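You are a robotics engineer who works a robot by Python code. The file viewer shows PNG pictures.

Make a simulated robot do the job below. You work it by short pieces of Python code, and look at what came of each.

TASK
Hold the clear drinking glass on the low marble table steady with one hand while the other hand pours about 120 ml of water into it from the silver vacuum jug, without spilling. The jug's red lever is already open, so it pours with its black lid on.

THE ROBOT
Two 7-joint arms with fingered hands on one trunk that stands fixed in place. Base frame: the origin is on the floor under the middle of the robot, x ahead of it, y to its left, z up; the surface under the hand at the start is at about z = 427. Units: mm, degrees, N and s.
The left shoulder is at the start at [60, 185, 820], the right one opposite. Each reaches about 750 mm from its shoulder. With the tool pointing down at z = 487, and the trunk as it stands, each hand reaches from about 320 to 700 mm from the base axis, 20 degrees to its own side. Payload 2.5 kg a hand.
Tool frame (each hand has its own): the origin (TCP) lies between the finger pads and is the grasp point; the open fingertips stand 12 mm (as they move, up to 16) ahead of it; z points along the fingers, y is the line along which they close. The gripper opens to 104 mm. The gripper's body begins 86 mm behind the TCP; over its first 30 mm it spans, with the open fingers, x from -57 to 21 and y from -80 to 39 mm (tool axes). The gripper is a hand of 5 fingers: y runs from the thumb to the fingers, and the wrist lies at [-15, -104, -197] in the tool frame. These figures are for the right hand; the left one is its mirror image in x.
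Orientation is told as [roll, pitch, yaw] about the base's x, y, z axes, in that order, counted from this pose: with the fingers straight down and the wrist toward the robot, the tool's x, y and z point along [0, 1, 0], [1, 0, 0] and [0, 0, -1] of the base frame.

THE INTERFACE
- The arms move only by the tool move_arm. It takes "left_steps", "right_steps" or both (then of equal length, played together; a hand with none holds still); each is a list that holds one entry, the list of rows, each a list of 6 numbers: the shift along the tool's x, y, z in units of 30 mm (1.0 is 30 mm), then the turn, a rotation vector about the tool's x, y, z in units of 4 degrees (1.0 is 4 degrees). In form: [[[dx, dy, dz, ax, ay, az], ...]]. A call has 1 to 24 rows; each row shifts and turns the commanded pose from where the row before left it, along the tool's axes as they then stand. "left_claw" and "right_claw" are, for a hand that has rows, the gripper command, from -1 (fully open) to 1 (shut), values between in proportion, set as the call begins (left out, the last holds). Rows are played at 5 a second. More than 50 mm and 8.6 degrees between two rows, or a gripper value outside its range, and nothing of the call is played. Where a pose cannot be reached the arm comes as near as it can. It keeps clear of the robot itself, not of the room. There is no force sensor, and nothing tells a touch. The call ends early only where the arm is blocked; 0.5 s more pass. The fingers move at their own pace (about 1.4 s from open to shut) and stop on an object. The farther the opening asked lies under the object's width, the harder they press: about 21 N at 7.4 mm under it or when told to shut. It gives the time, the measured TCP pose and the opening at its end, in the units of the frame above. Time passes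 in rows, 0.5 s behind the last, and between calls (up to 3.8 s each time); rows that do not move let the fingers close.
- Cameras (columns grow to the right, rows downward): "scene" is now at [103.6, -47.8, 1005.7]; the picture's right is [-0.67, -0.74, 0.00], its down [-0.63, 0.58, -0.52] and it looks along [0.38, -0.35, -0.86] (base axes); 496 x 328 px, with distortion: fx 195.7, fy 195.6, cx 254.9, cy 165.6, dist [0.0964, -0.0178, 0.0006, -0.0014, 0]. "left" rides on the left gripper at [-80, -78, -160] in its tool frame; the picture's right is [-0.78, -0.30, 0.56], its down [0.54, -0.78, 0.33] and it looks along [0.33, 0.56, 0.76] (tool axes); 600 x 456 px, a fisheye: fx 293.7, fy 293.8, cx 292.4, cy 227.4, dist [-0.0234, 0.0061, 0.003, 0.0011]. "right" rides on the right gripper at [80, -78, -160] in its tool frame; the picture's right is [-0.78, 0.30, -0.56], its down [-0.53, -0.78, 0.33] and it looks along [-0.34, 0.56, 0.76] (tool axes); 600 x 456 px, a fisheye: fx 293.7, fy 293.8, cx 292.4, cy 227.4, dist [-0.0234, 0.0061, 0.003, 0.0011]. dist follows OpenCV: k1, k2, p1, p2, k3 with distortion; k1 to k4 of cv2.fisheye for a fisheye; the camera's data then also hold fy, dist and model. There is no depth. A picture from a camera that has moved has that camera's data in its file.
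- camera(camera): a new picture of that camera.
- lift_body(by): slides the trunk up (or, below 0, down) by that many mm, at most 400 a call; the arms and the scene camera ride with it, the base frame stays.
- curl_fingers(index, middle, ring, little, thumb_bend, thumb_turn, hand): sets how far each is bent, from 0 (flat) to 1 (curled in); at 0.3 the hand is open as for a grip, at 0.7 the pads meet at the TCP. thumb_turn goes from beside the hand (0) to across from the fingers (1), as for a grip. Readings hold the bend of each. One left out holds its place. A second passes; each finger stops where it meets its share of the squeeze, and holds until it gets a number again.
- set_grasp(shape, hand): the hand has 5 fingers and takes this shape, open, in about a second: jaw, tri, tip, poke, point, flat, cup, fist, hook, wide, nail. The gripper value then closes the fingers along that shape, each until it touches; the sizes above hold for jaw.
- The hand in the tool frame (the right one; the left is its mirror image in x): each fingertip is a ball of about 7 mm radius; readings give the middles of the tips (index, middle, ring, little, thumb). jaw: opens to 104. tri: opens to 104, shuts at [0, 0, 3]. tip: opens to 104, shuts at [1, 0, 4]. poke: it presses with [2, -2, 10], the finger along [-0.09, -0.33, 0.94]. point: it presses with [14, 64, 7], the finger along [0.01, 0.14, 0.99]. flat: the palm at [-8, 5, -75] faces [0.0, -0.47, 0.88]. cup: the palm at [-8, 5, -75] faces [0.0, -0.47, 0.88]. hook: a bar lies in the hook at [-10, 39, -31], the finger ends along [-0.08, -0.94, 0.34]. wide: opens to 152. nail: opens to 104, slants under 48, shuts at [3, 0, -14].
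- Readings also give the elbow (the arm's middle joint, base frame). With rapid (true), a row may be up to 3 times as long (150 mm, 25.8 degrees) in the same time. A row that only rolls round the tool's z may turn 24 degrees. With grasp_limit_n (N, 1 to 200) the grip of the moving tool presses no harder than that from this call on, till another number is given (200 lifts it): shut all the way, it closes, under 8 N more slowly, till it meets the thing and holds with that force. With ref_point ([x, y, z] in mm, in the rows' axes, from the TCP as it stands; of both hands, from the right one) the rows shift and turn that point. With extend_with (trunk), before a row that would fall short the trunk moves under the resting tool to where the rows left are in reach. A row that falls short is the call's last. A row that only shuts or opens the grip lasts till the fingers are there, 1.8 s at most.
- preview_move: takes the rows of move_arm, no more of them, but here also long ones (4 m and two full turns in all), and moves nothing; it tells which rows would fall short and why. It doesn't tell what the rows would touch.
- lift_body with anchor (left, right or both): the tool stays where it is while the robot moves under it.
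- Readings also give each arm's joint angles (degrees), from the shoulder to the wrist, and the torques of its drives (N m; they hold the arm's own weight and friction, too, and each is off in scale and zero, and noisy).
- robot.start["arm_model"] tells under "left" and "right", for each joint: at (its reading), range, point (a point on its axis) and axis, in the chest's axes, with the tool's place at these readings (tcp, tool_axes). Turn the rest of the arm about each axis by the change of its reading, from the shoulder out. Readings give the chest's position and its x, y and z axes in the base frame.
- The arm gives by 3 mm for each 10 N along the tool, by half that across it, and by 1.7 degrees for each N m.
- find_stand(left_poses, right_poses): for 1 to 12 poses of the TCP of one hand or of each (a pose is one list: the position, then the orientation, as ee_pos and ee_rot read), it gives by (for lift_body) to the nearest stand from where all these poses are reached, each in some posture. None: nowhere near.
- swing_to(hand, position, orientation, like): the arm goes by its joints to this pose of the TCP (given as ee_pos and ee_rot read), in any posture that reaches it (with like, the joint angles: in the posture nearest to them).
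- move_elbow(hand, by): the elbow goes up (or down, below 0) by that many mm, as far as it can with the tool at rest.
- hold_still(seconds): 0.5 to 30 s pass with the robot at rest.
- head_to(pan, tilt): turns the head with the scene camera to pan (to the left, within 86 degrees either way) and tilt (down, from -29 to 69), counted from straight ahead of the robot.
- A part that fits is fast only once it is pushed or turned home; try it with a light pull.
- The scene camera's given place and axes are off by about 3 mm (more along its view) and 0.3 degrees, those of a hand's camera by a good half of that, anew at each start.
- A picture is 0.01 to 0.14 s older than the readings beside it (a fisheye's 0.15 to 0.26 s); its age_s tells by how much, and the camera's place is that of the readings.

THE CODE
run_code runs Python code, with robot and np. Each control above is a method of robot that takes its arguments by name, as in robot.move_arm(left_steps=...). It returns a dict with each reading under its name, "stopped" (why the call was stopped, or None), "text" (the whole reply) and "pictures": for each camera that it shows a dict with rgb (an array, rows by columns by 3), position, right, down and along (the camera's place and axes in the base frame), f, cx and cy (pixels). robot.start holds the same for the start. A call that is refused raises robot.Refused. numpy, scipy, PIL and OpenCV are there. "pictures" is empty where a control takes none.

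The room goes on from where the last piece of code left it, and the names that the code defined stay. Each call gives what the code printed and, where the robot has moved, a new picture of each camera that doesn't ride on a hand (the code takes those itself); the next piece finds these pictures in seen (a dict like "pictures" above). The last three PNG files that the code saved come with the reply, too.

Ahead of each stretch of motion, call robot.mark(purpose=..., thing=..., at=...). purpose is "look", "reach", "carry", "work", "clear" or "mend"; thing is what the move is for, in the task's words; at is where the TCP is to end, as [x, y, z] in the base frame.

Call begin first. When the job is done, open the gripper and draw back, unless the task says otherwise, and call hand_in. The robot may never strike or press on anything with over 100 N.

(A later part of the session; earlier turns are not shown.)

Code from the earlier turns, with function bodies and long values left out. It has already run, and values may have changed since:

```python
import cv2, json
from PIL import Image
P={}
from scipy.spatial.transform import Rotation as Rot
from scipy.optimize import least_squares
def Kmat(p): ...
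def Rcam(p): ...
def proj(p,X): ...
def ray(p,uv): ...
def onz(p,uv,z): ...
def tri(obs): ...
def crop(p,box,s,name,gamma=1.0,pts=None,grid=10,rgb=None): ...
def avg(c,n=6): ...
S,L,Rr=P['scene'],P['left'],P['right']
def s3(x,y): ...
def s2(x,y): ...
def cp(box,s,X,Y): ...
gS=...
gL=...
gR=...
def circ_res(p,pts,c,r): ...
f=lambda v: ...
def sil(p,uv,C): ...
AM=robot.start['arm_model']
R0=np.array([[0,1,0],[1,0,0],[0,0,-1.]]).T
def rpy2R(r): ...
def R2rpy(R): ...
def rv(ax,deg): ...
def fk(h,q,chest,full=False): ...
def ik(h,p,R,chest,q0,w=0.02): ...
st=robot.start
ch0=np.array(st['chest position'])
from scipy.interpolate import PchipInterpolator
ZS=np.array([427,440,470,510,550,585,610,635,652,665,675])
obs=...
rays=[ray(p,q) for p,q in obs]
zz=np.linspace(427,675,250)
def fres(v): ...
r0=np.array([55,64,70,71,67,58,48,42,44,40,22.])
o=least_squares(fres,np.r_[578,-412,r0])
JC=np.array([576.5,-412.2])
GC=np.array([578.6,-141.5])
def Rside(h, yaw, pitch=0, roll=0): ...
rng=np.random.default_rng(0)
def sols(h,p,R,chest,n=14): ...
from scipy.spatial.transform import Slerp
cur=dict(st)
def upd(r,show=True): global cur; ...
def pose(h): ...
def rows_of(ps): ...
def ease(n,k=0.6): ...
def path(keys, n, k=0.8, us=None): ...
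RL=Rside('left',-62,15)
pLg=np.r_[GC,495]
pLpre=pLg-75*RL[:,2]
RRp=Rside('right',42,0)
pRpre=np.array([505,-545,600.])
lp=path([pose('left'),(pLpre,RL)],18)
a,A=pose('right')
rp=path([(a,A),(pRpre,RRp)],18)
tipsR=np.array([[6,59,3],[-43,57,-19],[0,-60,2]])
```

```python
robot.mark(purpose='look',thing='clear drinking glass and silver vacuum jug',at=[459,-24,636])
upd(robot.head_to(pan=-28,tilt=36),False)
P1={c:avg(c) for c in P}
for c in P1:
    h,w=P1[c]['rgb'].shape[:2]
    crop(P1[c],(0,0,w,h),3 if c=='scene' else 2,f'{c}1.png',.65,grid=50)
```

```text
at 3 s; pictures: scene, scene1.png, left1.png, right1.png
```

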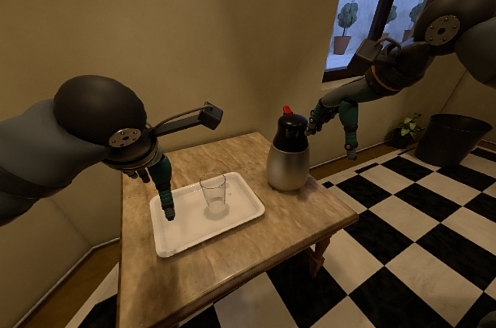

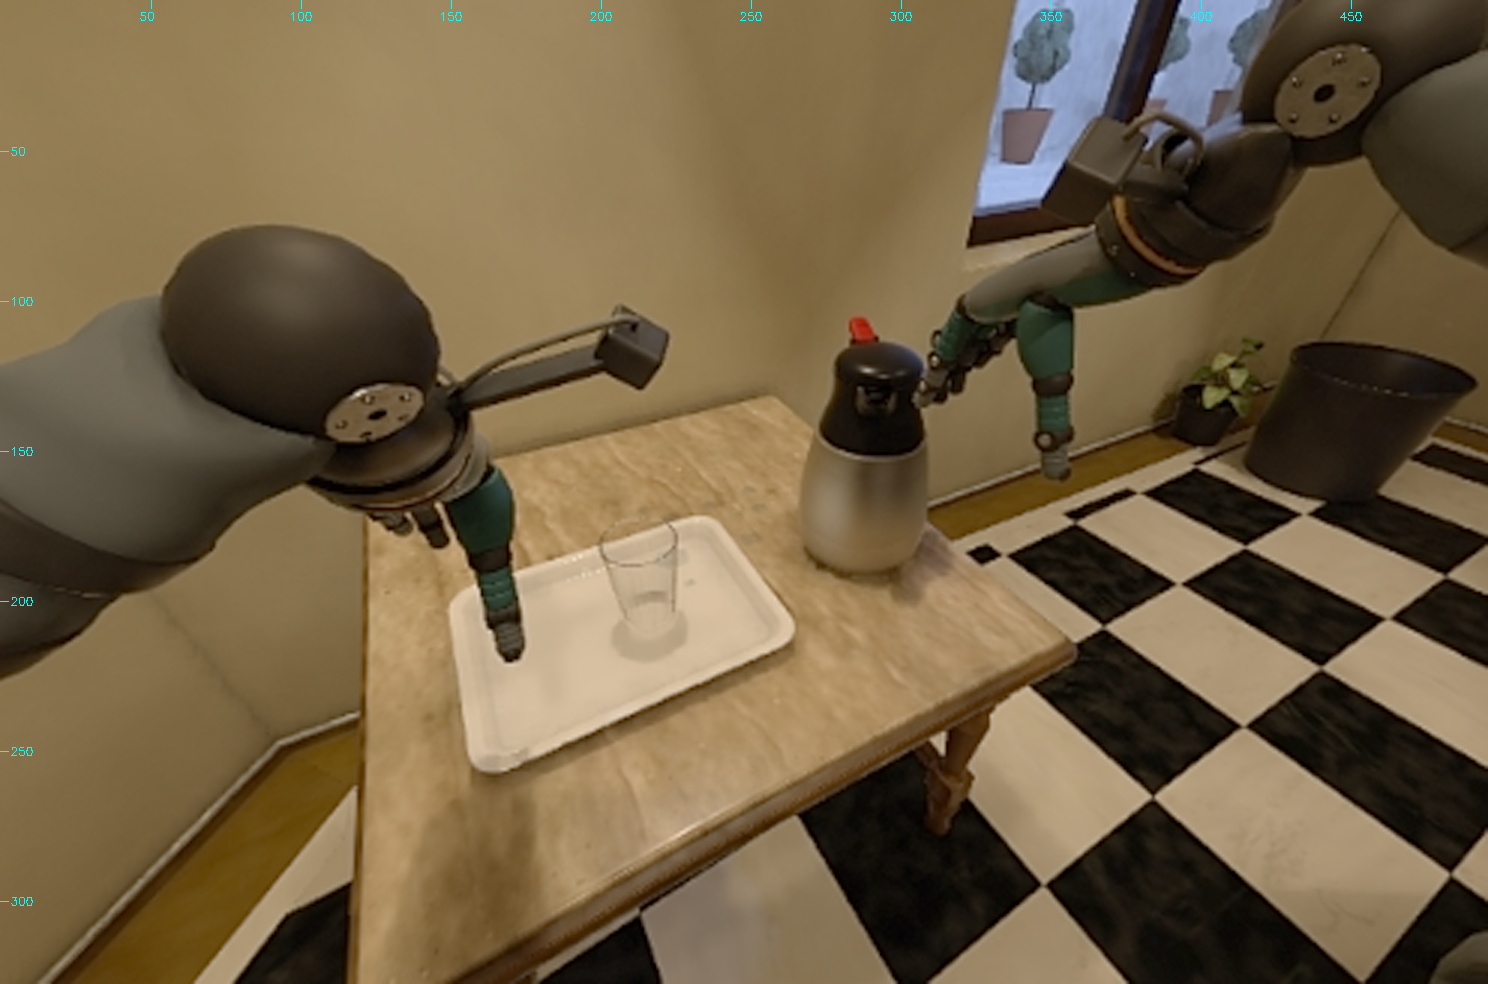

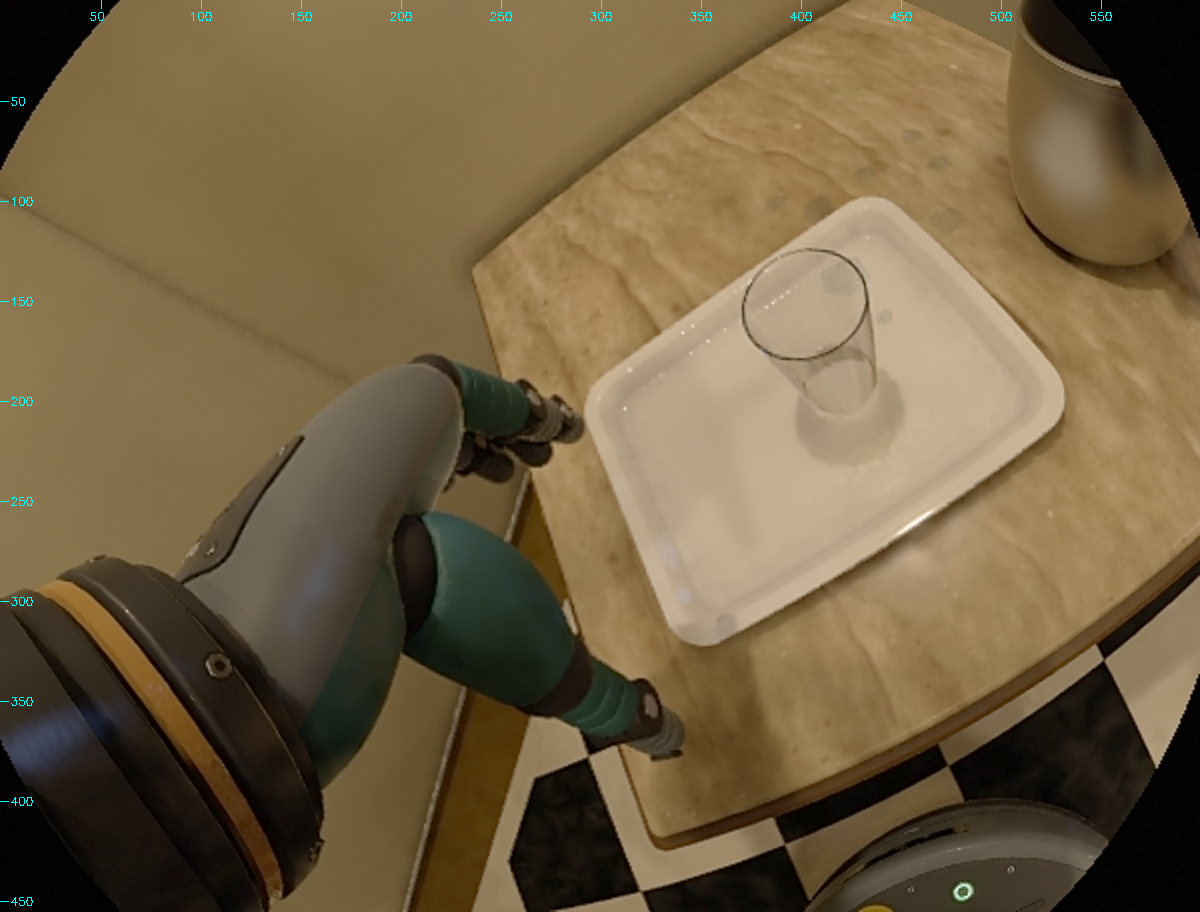

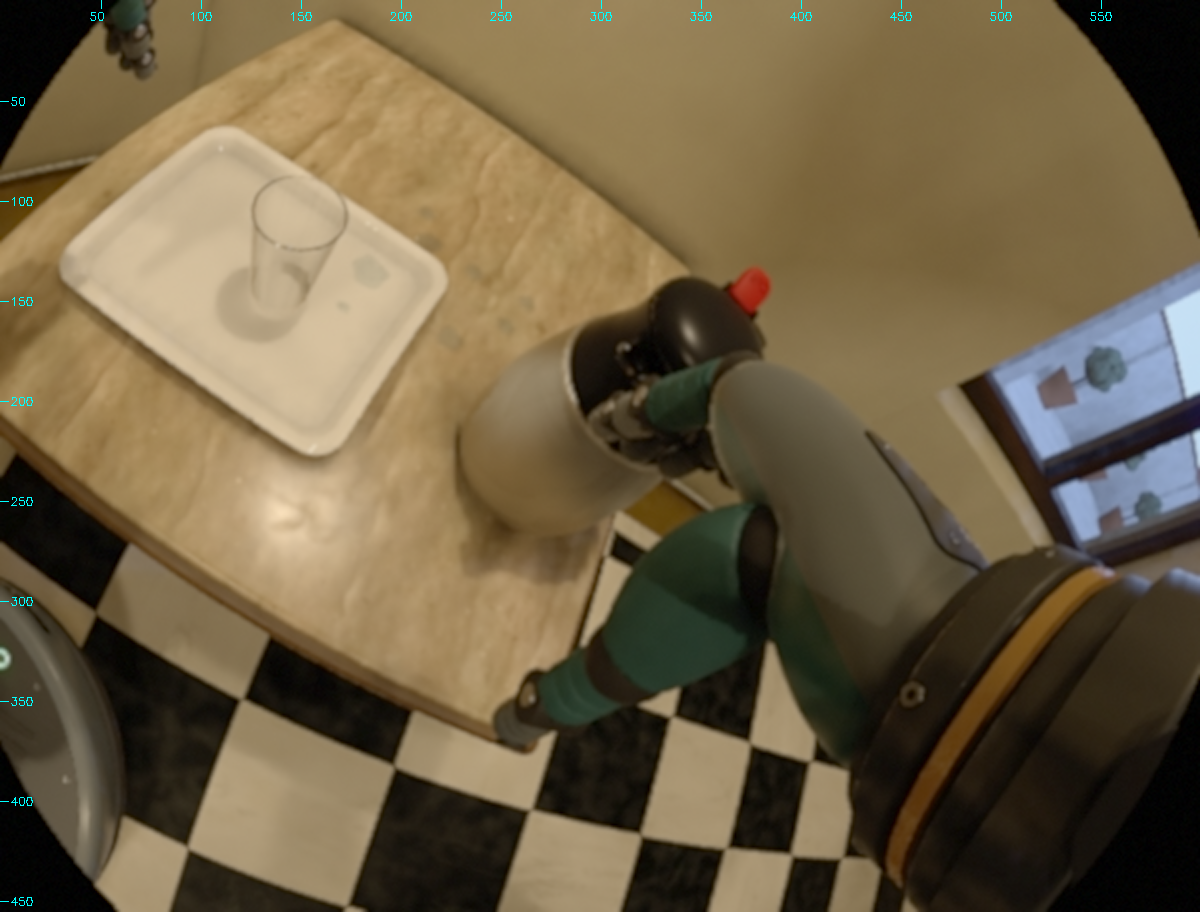

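```python
a,A=pose('right')
Rm=Slerp([0,1],Rot.from_matrix([A,RRp]))(.5).as_matrix()
rp=path([(a,A),(np.array([425,-475,652.]),Rm),(pRpre,RRp)],18)
lp=path([pose('left'),(pLpre,RL)],18)
print(robot.preview_move(left_steps=[rows_of(lp)],right_steps=[rows_of(rp)])['text'][:100])
robot.mark(purpose='reach',thing='silver vacuum jug (right hand) and clear drinking glass (left hand)',at=pRpre.tolist())
upd(robot.move_arm(left_steps=[rows_of(lp)],right_steps=[rows_of(rp)]))
def shots(n=4,g=.65):
    Q={c:avg(c,n) for c in P}
    for c in Q:
        h,w=Q[c]['rgb'].shape[:2]
        crop(Q[c],(0,0,w,h),3 if c=='scene' else 2,f'{c}1.png',g,grid=50)
    return Q
P2=shots()
```

```text
every row is in reach
left fingertips at the last pose, as now bent (base frame): [[598.0, -53.0, 52
t 8.2 stopped None
left [545.1, -78.1, 517.5] [-75.2, -0.1, 28.0] w 103.6 q [38.9, 19.6, -56.9, 103.5, -11.1, -47.1, 134.4] elb [234.1, 260.4, 493.6]
right [502.7, -543.6, 601.6] [89.8, -0.2, -48.0] w 103.5 q [30.5, 41.9, 50.3, 57.7, 81.2, -68.2, 18.9] elb [171.9, -376.1, 531.2]
at 8 s; pictures: scene, scene1.png, left1.png, right1.png
```

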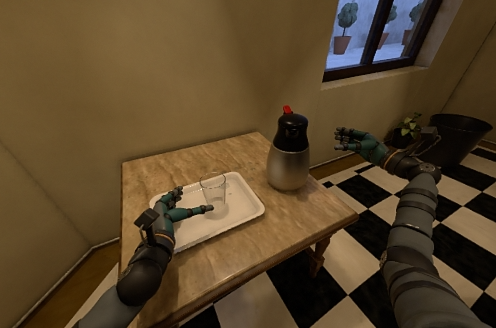

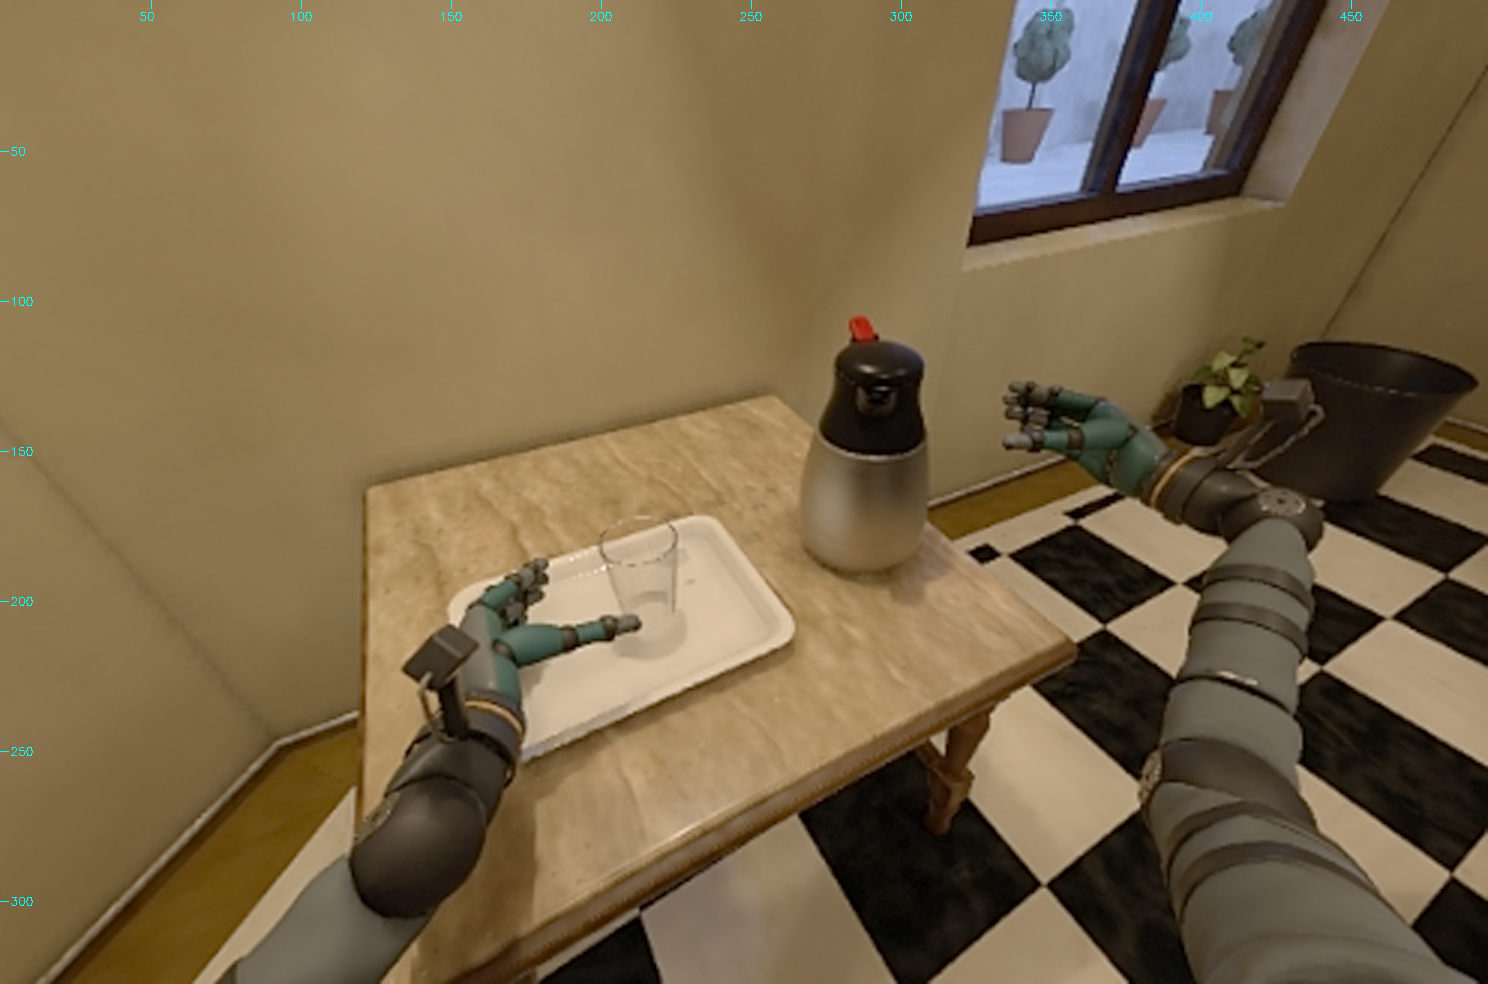

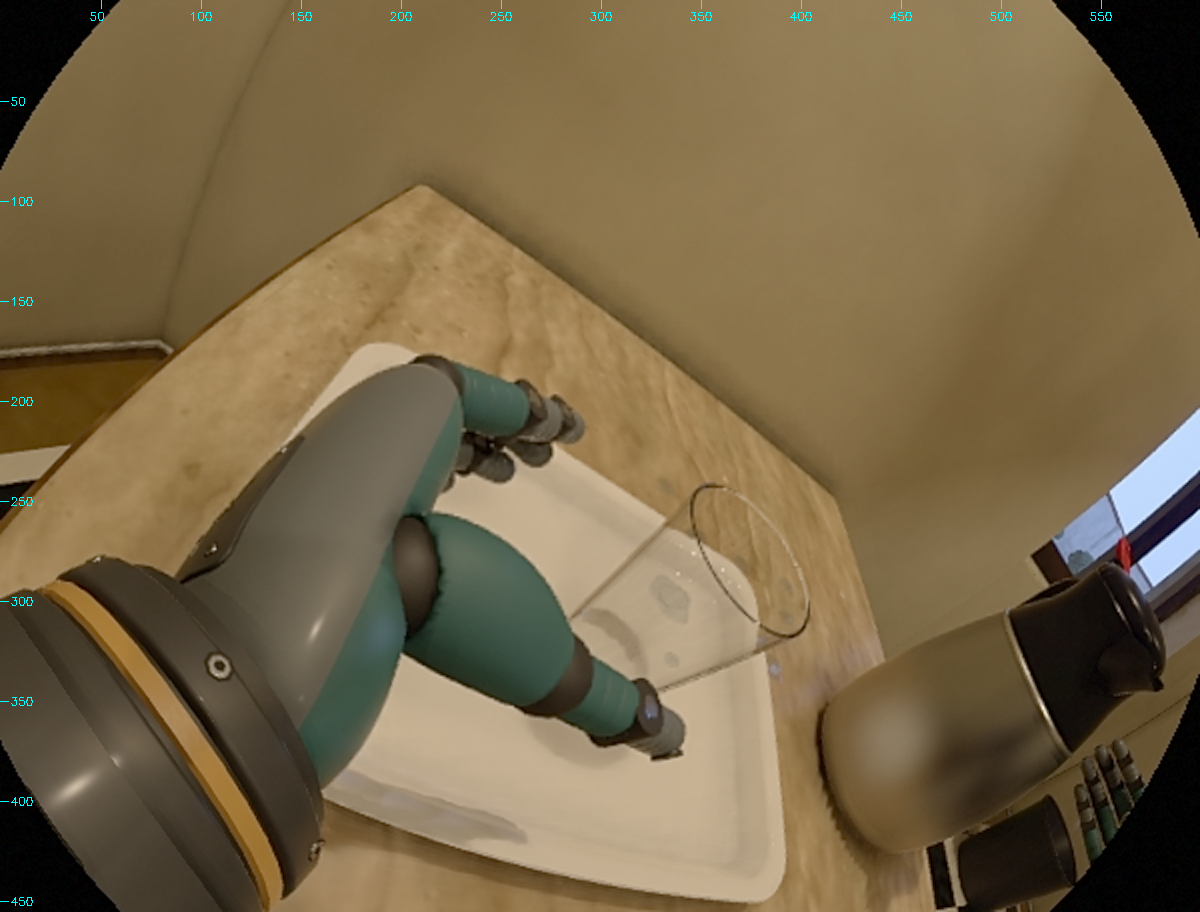

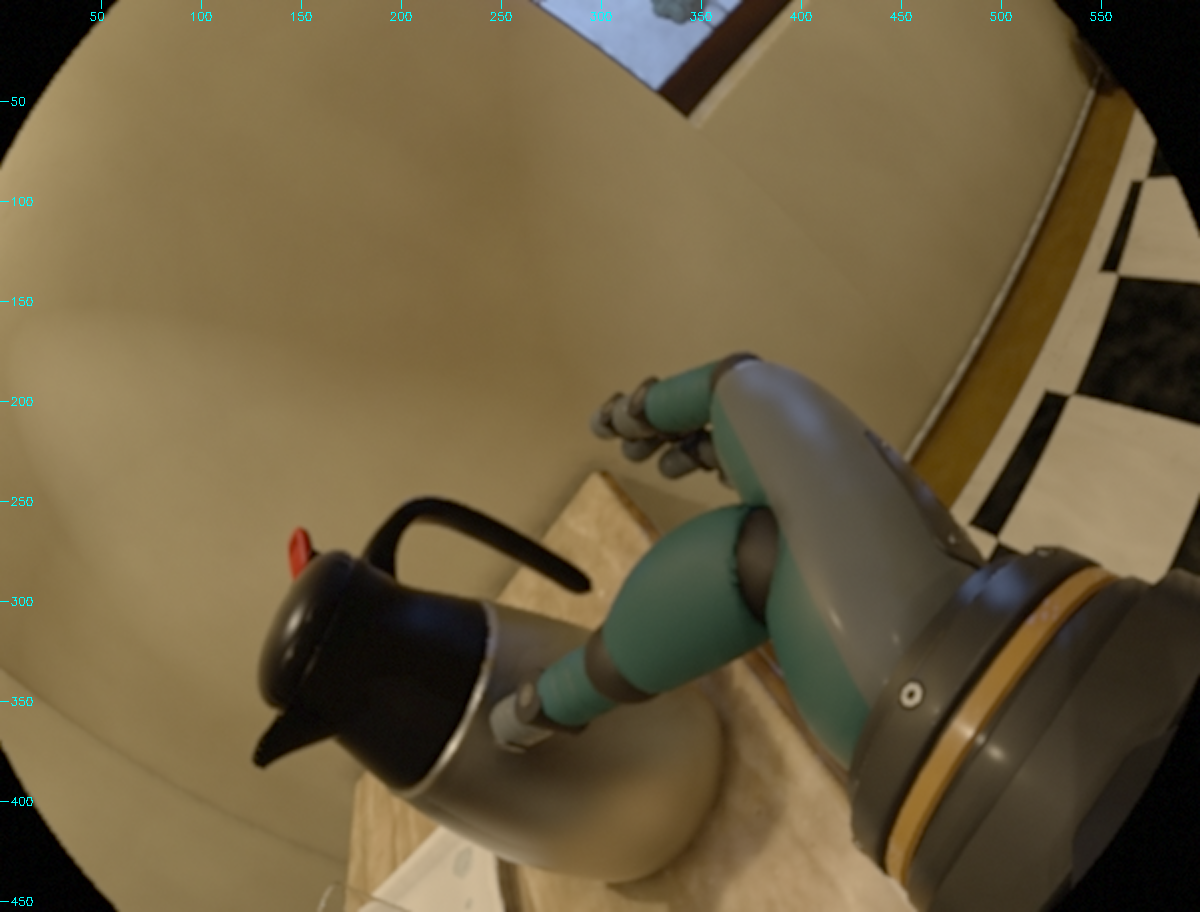

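```python
S2,L2,R2=P2['scene'],P2['left'],P2['right']
for c in P2: print(c,P2[c]['position'])
crop(R2,(115,235,315,415),6,'a.png',.45)
crop(L2,(490,255,595,390),8,'b.png',.45)
crop(S2,(260,98,320,195),11,'c.png',.45)
```

```text
scene [130.4 -43.1 905.6]
left [412.9   3.7 636.8]
right [ 332.8 -593.5  682. ]
at 8 s; pictures: a.png, b.png, c.png
```

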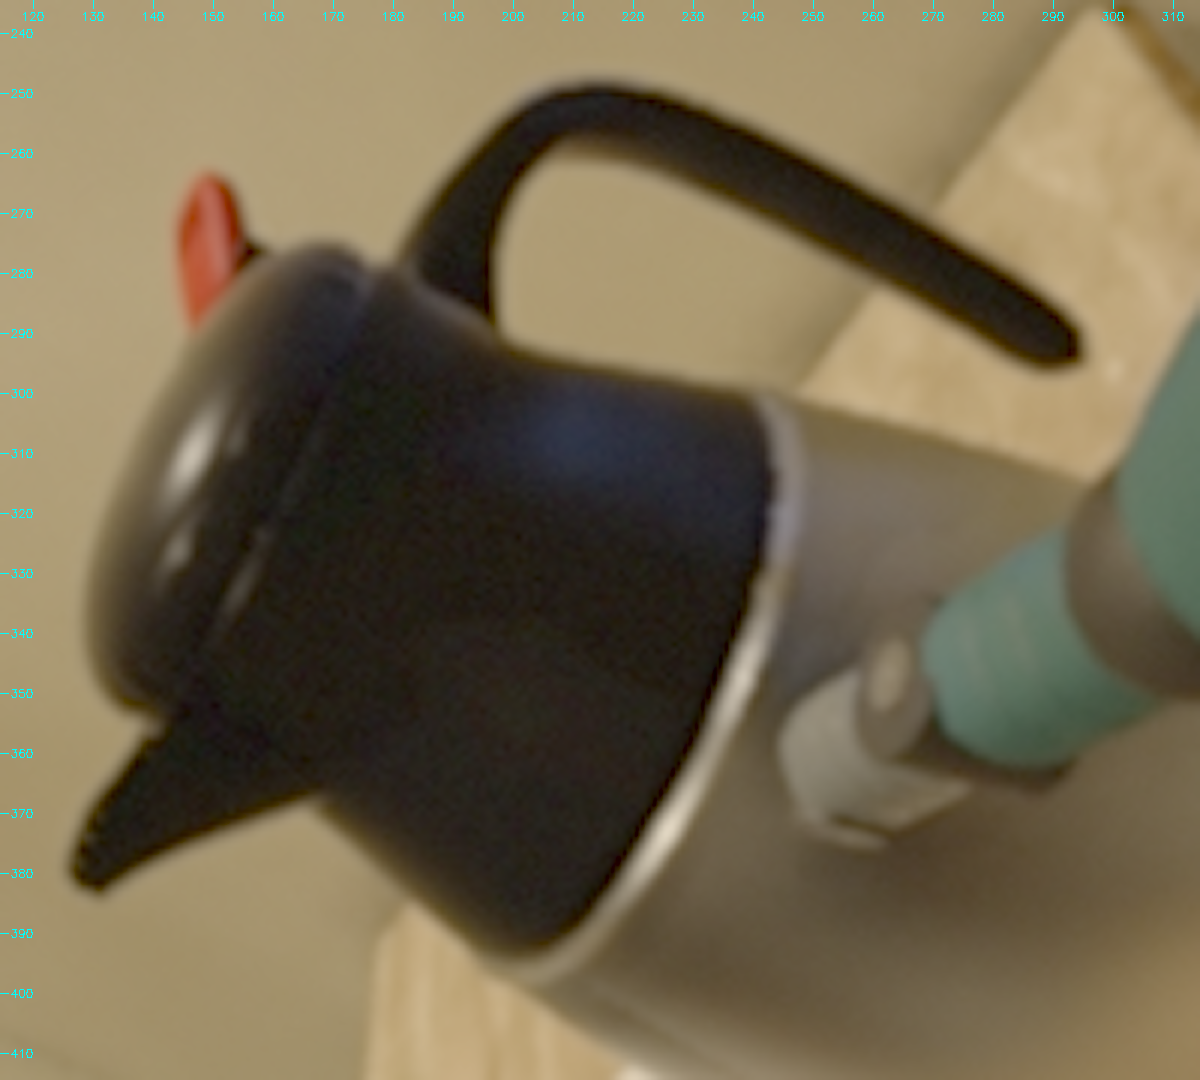

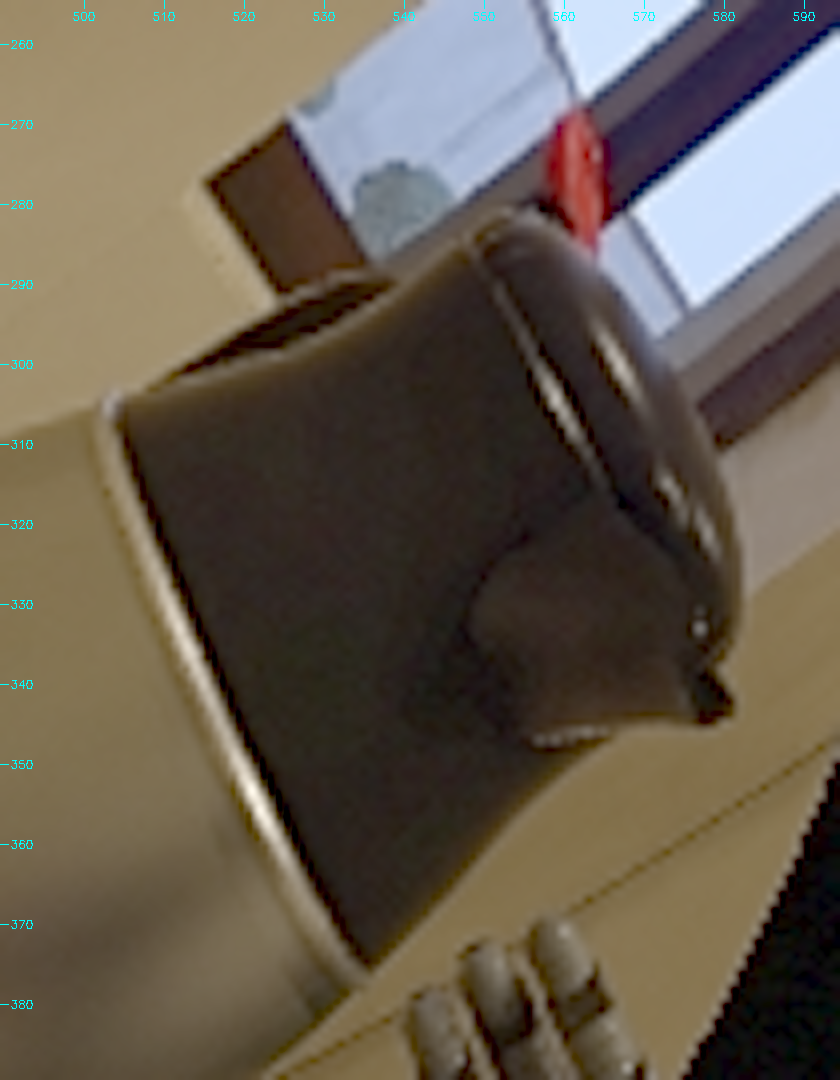

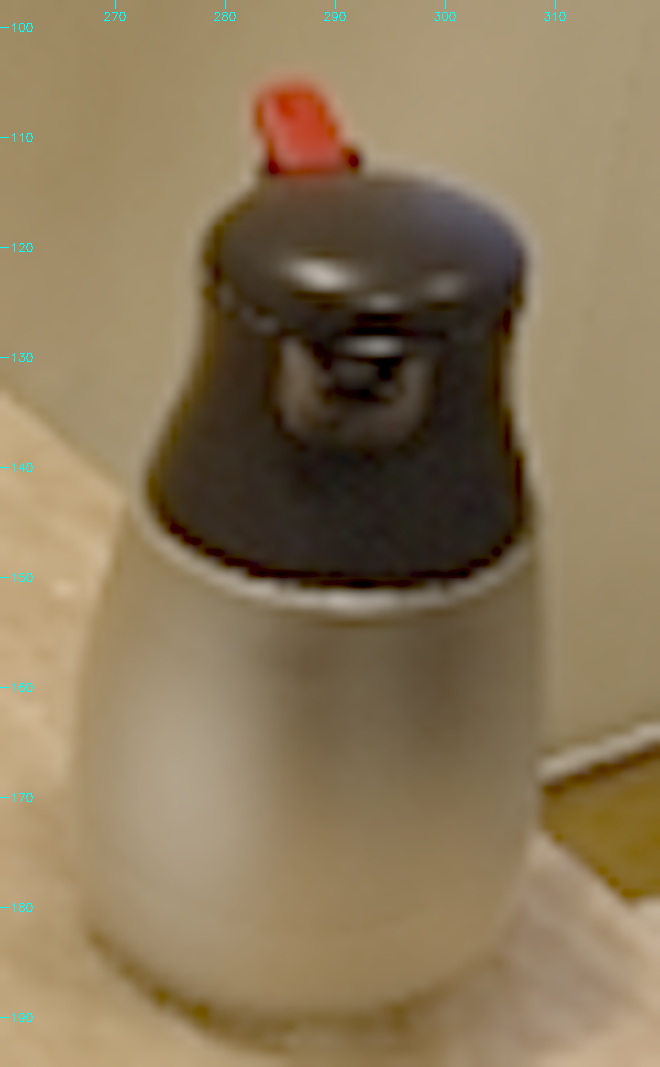

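```python
crop(L2,(275,230,415,385),7,'a.png',.8)
crop(P1['left'],(360,115,460,220),10,'b.png',1)
crop(S2,(190,165,240,220),18,'c.png',1)
```

```text
at 8 s; pictures: a.png, b.png, c.png
```

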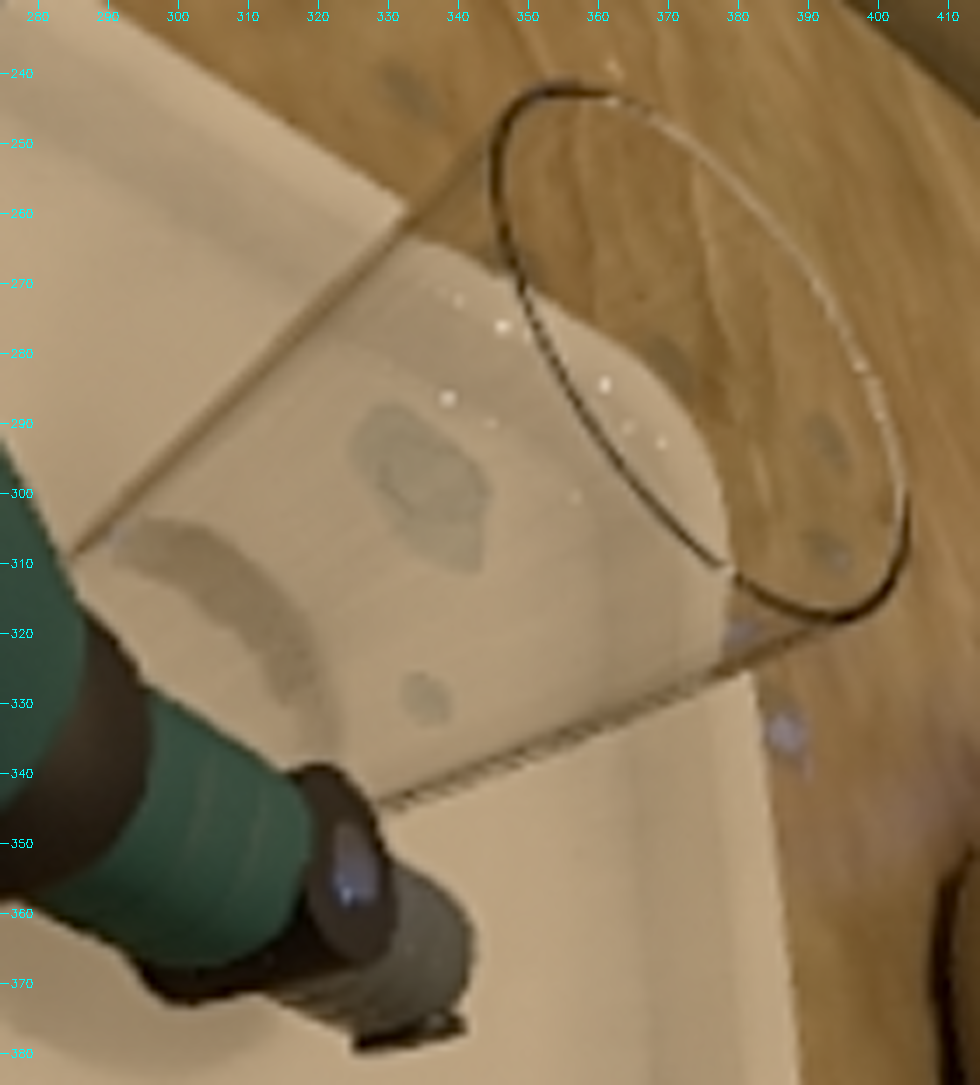

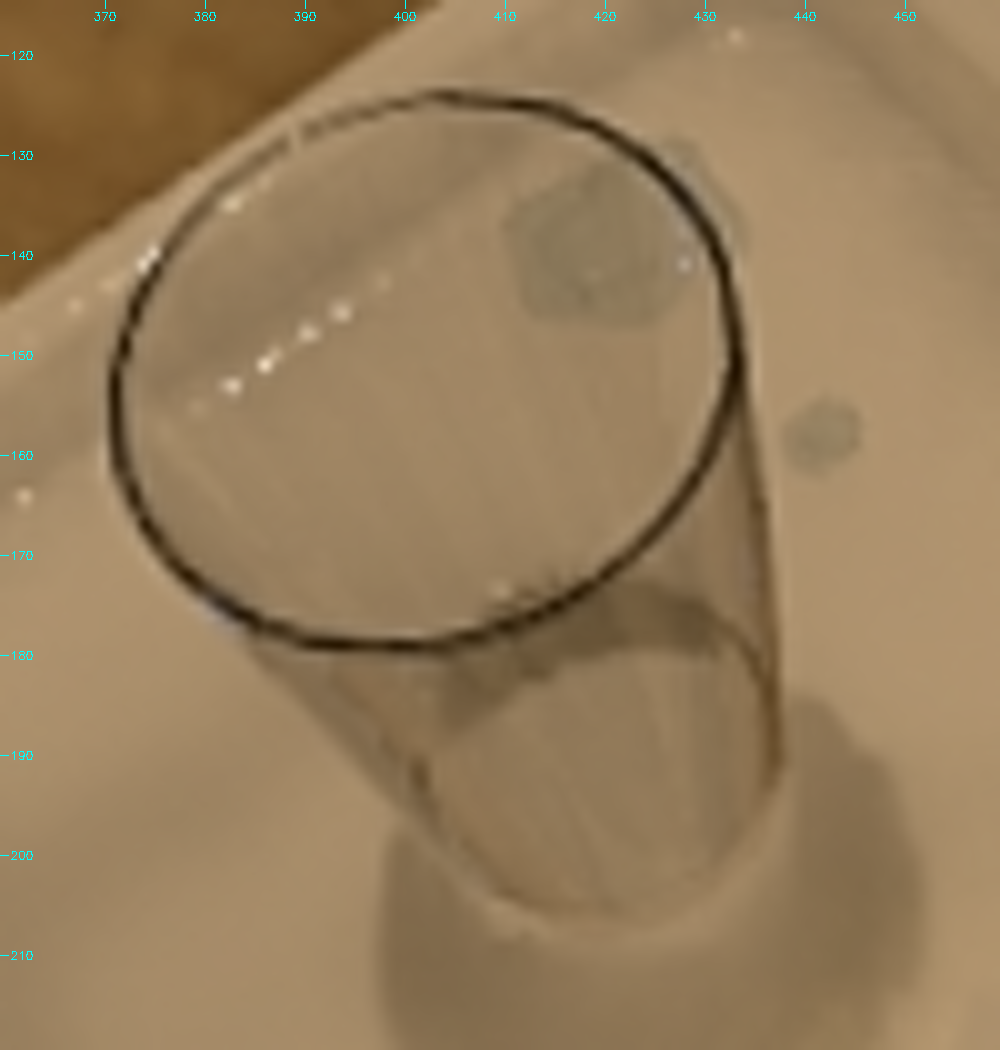

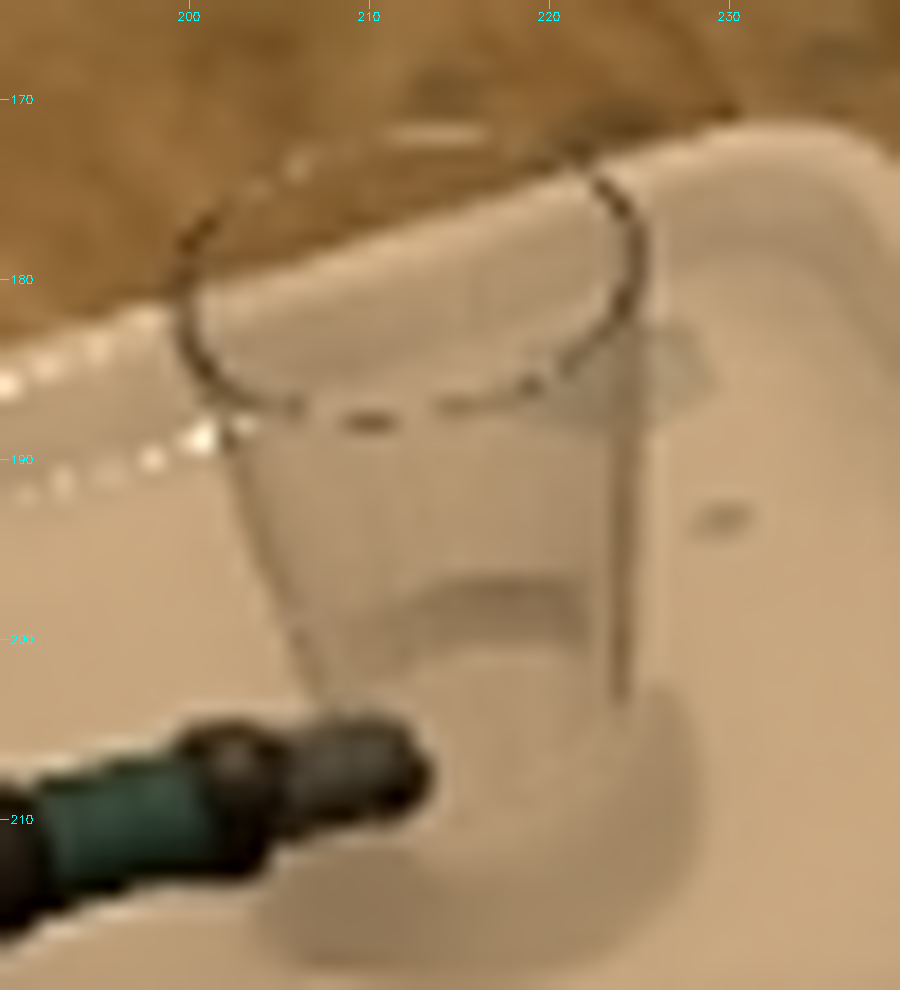

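```python
L1=P1['left']
gL2=[cp((275,230),7,*q) for q in [(494,180),(505,120),(560,90),(660,120),(750,197),(830,305),(880,410),(905,510),(888,590),(840,618),(770,600),(700,550),(620,460),(560,370),(520,285)]]
gL1=[cp((360,115),10,*q) for q in [(115,400),(135,300),(200,205),(300,135),(440,96),(550,109),(650,160),(715,245),(737,350),(700,475),(620,565),(520,622),(400,647),(280,637),(185,575),(135,495)]]
gS2=[cp((190,165),18,*q) for q in [(185,310),(220,385),(290,408),(370,422),(455,408),(530,388),(600,335),(636,260),(605,190),(440,133),(295,168),(200,230)]]
spot=[(S,cp((150,110),14,620,397),'scene'),(L,cp((385,165),10,663,325),'left'),(Rr,cp((100,125),11,640,675),'right'),(L2,cp((275,230),7,427,698),'left'),(L1,cp((360,115),10,823,436),'left'),(S2,cp((190,165),18,723,520),'scene')]
c1=[(S,s3(187,363),'scene'),(L,s2(537,321),'left'),(Rr,s2(311,87),'right'),(L2,s2(422,183),'left'),(L1,s2(471,267),'left'),(S2,s3(365,489),'scene'),(P1['right'],s2(334,18),'right')]
c2=[(S,s3(612,179),'scene'),(L,s2(897,69),'left'),(Rr,s2(634,316),'right'),(L2,s2(834,495),'left'),(S2,s3(771,396),'scene'),(R2,s2(595,470),'right')]
lip=[(S,(239.5,75.3),'scene'),(L,(570,93),'left'),(Rr,(254.5,223),'right'),(R2,cp((115,235),6,85,878),'right'),(L2,cp((490,255),8,715,712),'left'),(S2,cp((260,98),11,355,412),'scene')]
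name={id(S):'scene',id(S2):'scene',id(L):'left',id(L1):'left',id(L2):'left',id(Rr):'right',id(R2):'right',id(P1['right']):'right'}
def camray(p,uv): return Rcam(p)@ray(p,uv)[1]
jobs=list(obs)
jobs+=[(R2,cp((115,235),6,*q)) for q in [(330,240),(240,282),(170,380),(105,520),(85,620),(115,700),(340,820),(420,893),(520,345),(600,365),(700,385),(850,410),(950,438),(1050,470),(600,1040)]]
jobs+=[(R2,s2(*q)) for q in [(500,856),(560,877),(620,881),(680,850),(716,780),(719,720)]]
jobs+=[(L2,cp((490,255),8,*q)) for q in [(20,432),(440,255),(510,207),(620,290),(700,420),(742,570),(520,815),(440,900),(300,1040)]]
jobs+=[(L2,s2(*q)) for q in [(940,637),(880,662),(835,692),(823,750),(845,820),(900,852),(950,838),(1010,810)]]
jobs+=[(S2,cp((260,98),11,*q)) for q in [(360,172),(230,205),(200,270),(190,380),(140,470),(95,620),(70,780),(78,900),(180,990),(300,1020),(420,1005),(510,920),(542,780),(545,620),(517,400),(528,270),(490,205)]]
ZS=np.array([428,436,450,475,510,550,585,610,635,655,664,672,678]);zz=np.linspace(428,678,250)
r0=np.array([55,64,70,73,73,67,59,49,42,43,44,38,20.])
J=[(name[id(p)],np.array(p['position']),Rcam(p),camray(p,q)) for p,q in jobs]
G=[(name[id(p)],np.array(p['position']),Rcam(p),camray(p,q)) for p,g in[(S,gS),(L,gL),(Rr,gR),(L2,gL2),(L1,gL1),(S2,gS2)] for q in g]
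F=[[(n,np.array(p['position']),Rcam(p),camray(p,q)) for p,q,n in ft] for ft in (spot,c1,c2,lip)]
ci={'scene':0,'left':6,'right':12}
def BA(v):
    dR={n:Rot.from_rotvec(np.radians(v[i+3:i+6])).as_matrix() for n,i in ci.items()}
    def rr(n,o,Rc,d): return o+Rc.T@v[ci[n]:ci[n]+3],Rc.T@dR[n]@d
    out=[]
    for n,i in ci.items(): out+=list(v[i:i+3]/(3 if n=='scene' else 1.7))+list(v[i+3:i+6]/(.3 if n=='scene' else .17))
    g=v[18:22]
    for e in G:
        o,d=rr(*e);t=(g[2]-o[2])/d[2];X=o+t*d;out.append((np.hypot(*(X[:2]-g[:2]))-g[3])/(t/300*.9))
    for k,ft in enumerate(F):
        X=v[22+3*k:25+3*k]
        for e in ft:
            o,d=rr(*e);out+=list(np.cross(X-o,d)/(np.linalg.norm(X-o)/250*(.6 if k==0 else 1)))
    C=v[34:36];Rz=PchipInterpolator(ZS,v[36:])(zz)
    for e in J:
        o,d=rr(*e);t0=(C-o[:2])@d[:2]/(d[:2]@d[:2]);X=o+(t0+np.linspace(-90,90,181))[:,None]*d
        r=np.hypot(X[:,0]-C[0],X[:,1]-C[1])-np.interp(X[:,2],zz,Rz)
        ex=np.maximum(np.maximum(428-X[:,2],X[:,2]-678),-1e3);r=np.maximum(r,ex)
        out.append(r.min()/(t0/300*1.3))
    out+=list((v[36:]-r0)/8)
    return np.array(out)
v0=np.r_[np.zeros(18),578.6,-141.5,531,36.2,600,-190,432,994,115,425,990,-514,425,518,-367,650,JC,r0]
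o=least_squares(BA,v0,loss='soft_l1');V=o.x
print(V[:18].reshape(3,6).round(2));print('rim',V[18:22].round(1));print(V[22:34].reshape(4,3).round(1));print('jug',V[34:36].round(1),dict(zip(ZS.tolist(),V[36:].round(1).tolist())));print(np.sqrt(np.mean(o.fun**2)))
def cal(p,n):
    q=dict(p);Rc=Rcam(p);i=ci[n]
    q['position']=np.array(p['position'])+Rc.T@V[i:i+3]
    Rn=(Rc.T@Rot.from_rotvec(np.radians(V[i+3:i+6])).as_matrix()).T
    q['right'],q['down'],q['along']=Rn;return q
JC=V[34:36].copy();GC=V[18:20].copy();LIP=V[31:34].copy()
print('spout yaw',np.degrees(np.arctan2(*(LIP[:2]-JC)[::-1])),np.hypot(*(LIP[:2]-JC)))
def rect(p,O,U,W,ur,wr,s,g=.5,step=20):
    us=np.arange(ur[0],ur[1],1/s);ws=np.arange(wr[1],wr[0],-1/s)
    X=O+us[None,:,None]*np.array(U)+ws[:,None,None]*np.array(W)
    uv=proj(p,X.reshape(-1,3)).reshape(len(ws),len(us),2).astype(np.float32)
    a=cv2.remap(p['rgb'].astype(np.float32)/255,uv[...,0],uv[...,1],cv2.INTER_CUBIC)
    a=(np.clip(a,0,1)**g*255).astype(np.uint8).copy();b=a.copy()
    for u in range(int(np.ceil(ur[0]/step))*step,ur[1],step):
        x=int((u-ur[0])*s);cv2.line(b,(x,0),(x,a.shape[0]),(0,255,255),1);cv2.putText(a,str(u),(x+2,12),0,.42,(0,255,255),1)
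    for w in range(int(np.ceil(wr[0]/step))*step,wr[1],step):
        y=int((wr[1]-w)*s);cv2.line(b,(0,y),(a.shape[1],y),(0,255,255),1);cv2.putText(a,str(w),(2,y-2),0,.42,(0,255,255),1)
    return cv2.addWeighted(a,.75,b,.25,0)
HD=-np.r_[LIP[:2]-JC,0];HD/=np.linalg.norm(HD)
Image.fromarray(rect(cal(R2,'right'),np.r_[JC,0],HD,[0,0,1],(-100,140),(420,710),4)).save('a.png')
Image.fromarray(rect(cal(L2,'left'),np.r_[JC,0],HD,[0,0,1],(-100,180),(420,710),3)).save('b.png')
```

```text
[[  1.34  -0.52  -0.28   0.04   0.1   -0.06]
 [ -0.22   0.58  -1.92   0.02   0.13  -0.33]
 [ -9.05   3.57 -10.25   0.05   0.81   0.09]]
rim [ 572.4 -141.9  537.7   35.9]
[[ 598.6 -197.5  433.1]
 [ 983.7  112.2  427.2]
 [ 990.6 -517.7  423.5]
 [ 513.2 -365.1  656.4]]
jug [ 574.5 -412.8] {428: 55.7, 436: 68.6, 450: 74.3, 475: 76.1, 510: 74.4, 550: 67.4, 585: 60.3, 610: 49.4, 635: 44.1, 655: 44.5, 664: 44.6, 672: 36.5, 678: 21.0}
1.7845277282442407
spout yaw 142.06901584689805 77.64509557294073
at 8 s; pictures: a.png, b.png
```

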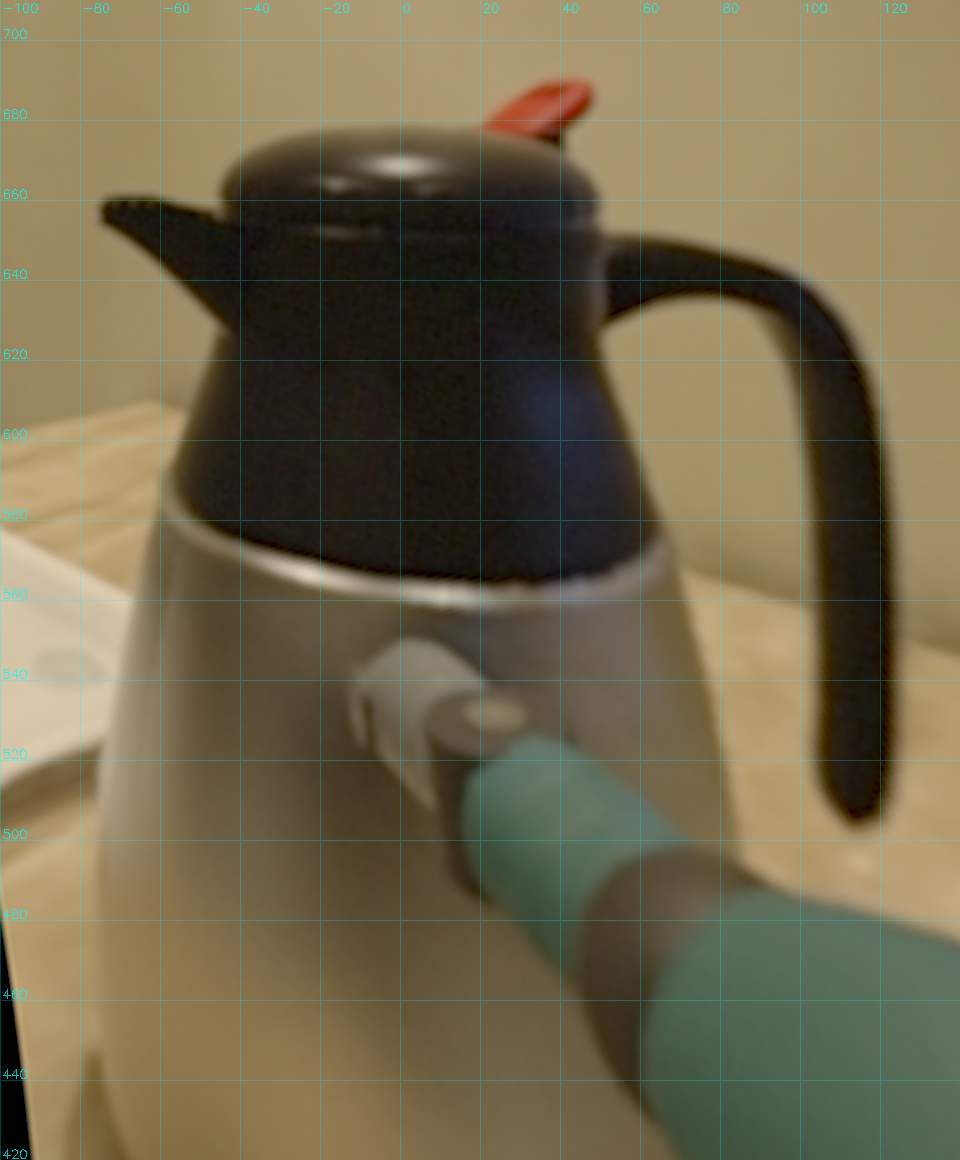

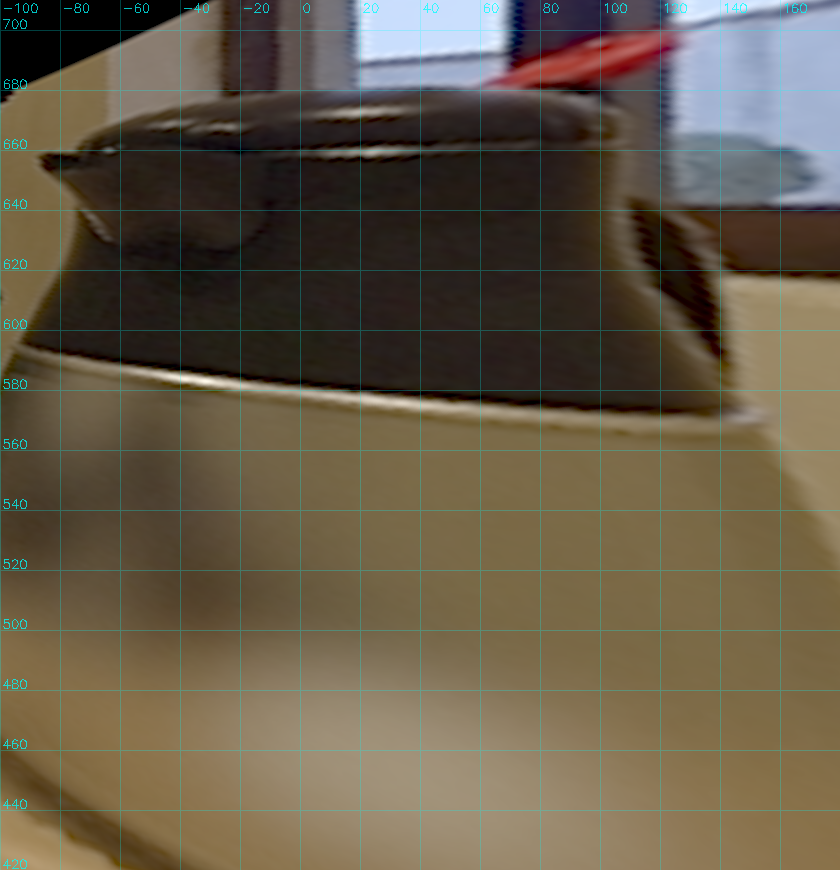

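```python
np.set_printoptions(linewidth=200,suppress=True)
r=BA(V);k=18
for nm,g in[('S',gS),('L',gL),('Rr',gR),('L2',gL2),('L1',gL1),('S2',gS2)]:
    print(nm,r[k:k+len(g)].round(1));k+=len(g)
for ft in F:
    print('feat',np.linalg.norm(r[k:k+3*len(ft)].reshape(-1,3),axis=1).round(1));k+=3*len(ft)
lab=[{id(S):'S',id(S2):'S2',id(L):'L',id(L2):'L2',id(Rr):'Rr',id(R2):'R2'}[id(p)] for p,q in jobs]
for n in dict.fromkeys(lab): print(n,r[k:k+len(J)][np.array(lab)==n].round(1))
for nm,p,g in[('S',S,gS),('L',L,gL),('Rr',Rr,gR),('L2',L2,gL2),('L1',L1,gL1),('S2',S2,gS2)]:
    o=least_squares(lambda v:circ_res(p,g,np.r_[v[:2],535],v[2]),[580,-141,37]);print(nm,o.x.round(1),np.std(o.fun).round(2))
for p,q,n in spot: print(n,onz(p,q,432).round(1))
for p,q,n in c1: print(n,onz(p,q,427).round(1))
for p,q,n in c2: print(n,onz(p,q,427).round(1))
```

```text
S [ 0.1 -0.   0.2  0.3 -0.2 -0.   0.4  0.2  0.1  0.4  0.6  0.1  0.3 -0.9]
L [ 0.1  0.2  0.6  0.3  0.1 -0.1 -0.3 -0.6 -0.5 -1.  -0.8 -0.2 -0.3 -0.3 -0.1]
Rr [-0.   0.1  0.1  0.1  0.4 -0.1 -0.3 -0.4 -0.7 -0.5 -0.1  0.2  0.1  0.3  0.3]
L2 [ 0.6  0.2 -1.1 -0.   0.4  0.  -0.5  0.2  0.1  0.4  0.4  0.1 -0.6 -0.2  0. ]
L1 [-0.4  0.2  0.4  0.2  0.3 -0.   0.   0.   0.3  0.4  0.2  0.1 -0.1  0.6 -0.1 -0.8]
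S2 [-0.3  0.6 -0.4  0.1 -0.5  0.3 -0.1 -0.4 -0.9 -0.2 -0.3  0.8]
feat [0.3 0.5 0.5 0.9 1.2 0.4]
feat [0.6 1.3 1.2 0.2 0.4 1.1 0.4]
feat [0.7 0.6 1.  2.  0.8 0.8]
feat [1.5 0.5 1.  4.  2.5 0.9]
S [ 0.1 -0.1  0.4 -0.7 -0.   0.1 -0.  -0.2 -0.1 -0.1  0.9  0.2  0.1 -0.1 -0.3  0.  -0.2  0.3  0.3  0.1  0.2  0.9  1.   1.8  0.8]
L [ 0.6  0.6  1.2  0.3  0.7 -0.1 -0.4  0.1  1.7  7.8  9.2  2.9 -0.4  0.   0.1  0.1  0.3  0.2  0.6  0.5]
Rr [-0.5  0.   0.2  0.3 -0.1 -0.9 -0.9  7.4 20.4 12.8 -0.1 -0.8 -0.4  0.8  1.3 -2.  -1.  -0.1]
R2 [-0.1  0.1 -0.8 -1.3 -0.9 -0.8 -1.3 -1.1  0.4  0.5 -1.  -0.2  0.2 -0.4 -0.7  0.2  1.   0.5  0.1  0.2  1. ]
L2 [-0.1  0.5  1.  -0.6 -0.2 -0.1  0.4  0.2 -0.6 -0.7  0.4  0.7 -1.1 -0.5 -0.5  0.   1.8]
S2 [-0.3  0.2  0.3 -0.2 -0.1 -0.2 -0.2  0.6 -0.5 -0.7 -0.1 -0.1 -0.3 -0.3  0.4 -0.4  0.1]
S [ 575.7 -140.7   36.3] 0.6
L [ 574.5 -140.4   35.8] 0.19
Rr [ 578.6 -144.    35.8] 0.31
L2 [ 576.2 -144.2   36.3] 0.35
L1 [ 574.1 -141.4   36.1] 0.29
S2 [ 575.6 -139.6   35.9] 0.72
scene [ 600.1 -194.8  432. ]
left [ 598.1 -195.5  432. ]
right [ 603.5 -198.5  432. ]
left [ 600.3 -196.1  432. ]
left [ 597.8 -196.8  432. ]
scene [ 600.5 -195.4  432. ]
scene [983.9 112.2 427. ]
left [978.2 112.  427. ]
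right [989.4 109.3 427. ]
left [988.4 112.5 427. ]
left [985.9 111.3 427. ]
scene [981.6 118.7 427. ]
right [985.1 110.5 427. ]
scene [ 982.1 -508.1  427. ]
left [ 977.8 -510.3  427. ]
right [ 986.3 -514.5  427. ]
left [ 992.  -517.3  427. ]
scene [ 978.5 -505.3  427. ]
right [ 984.  -520.3  427. ]
at 8 s; pictures: none, as the robot has not moved
```

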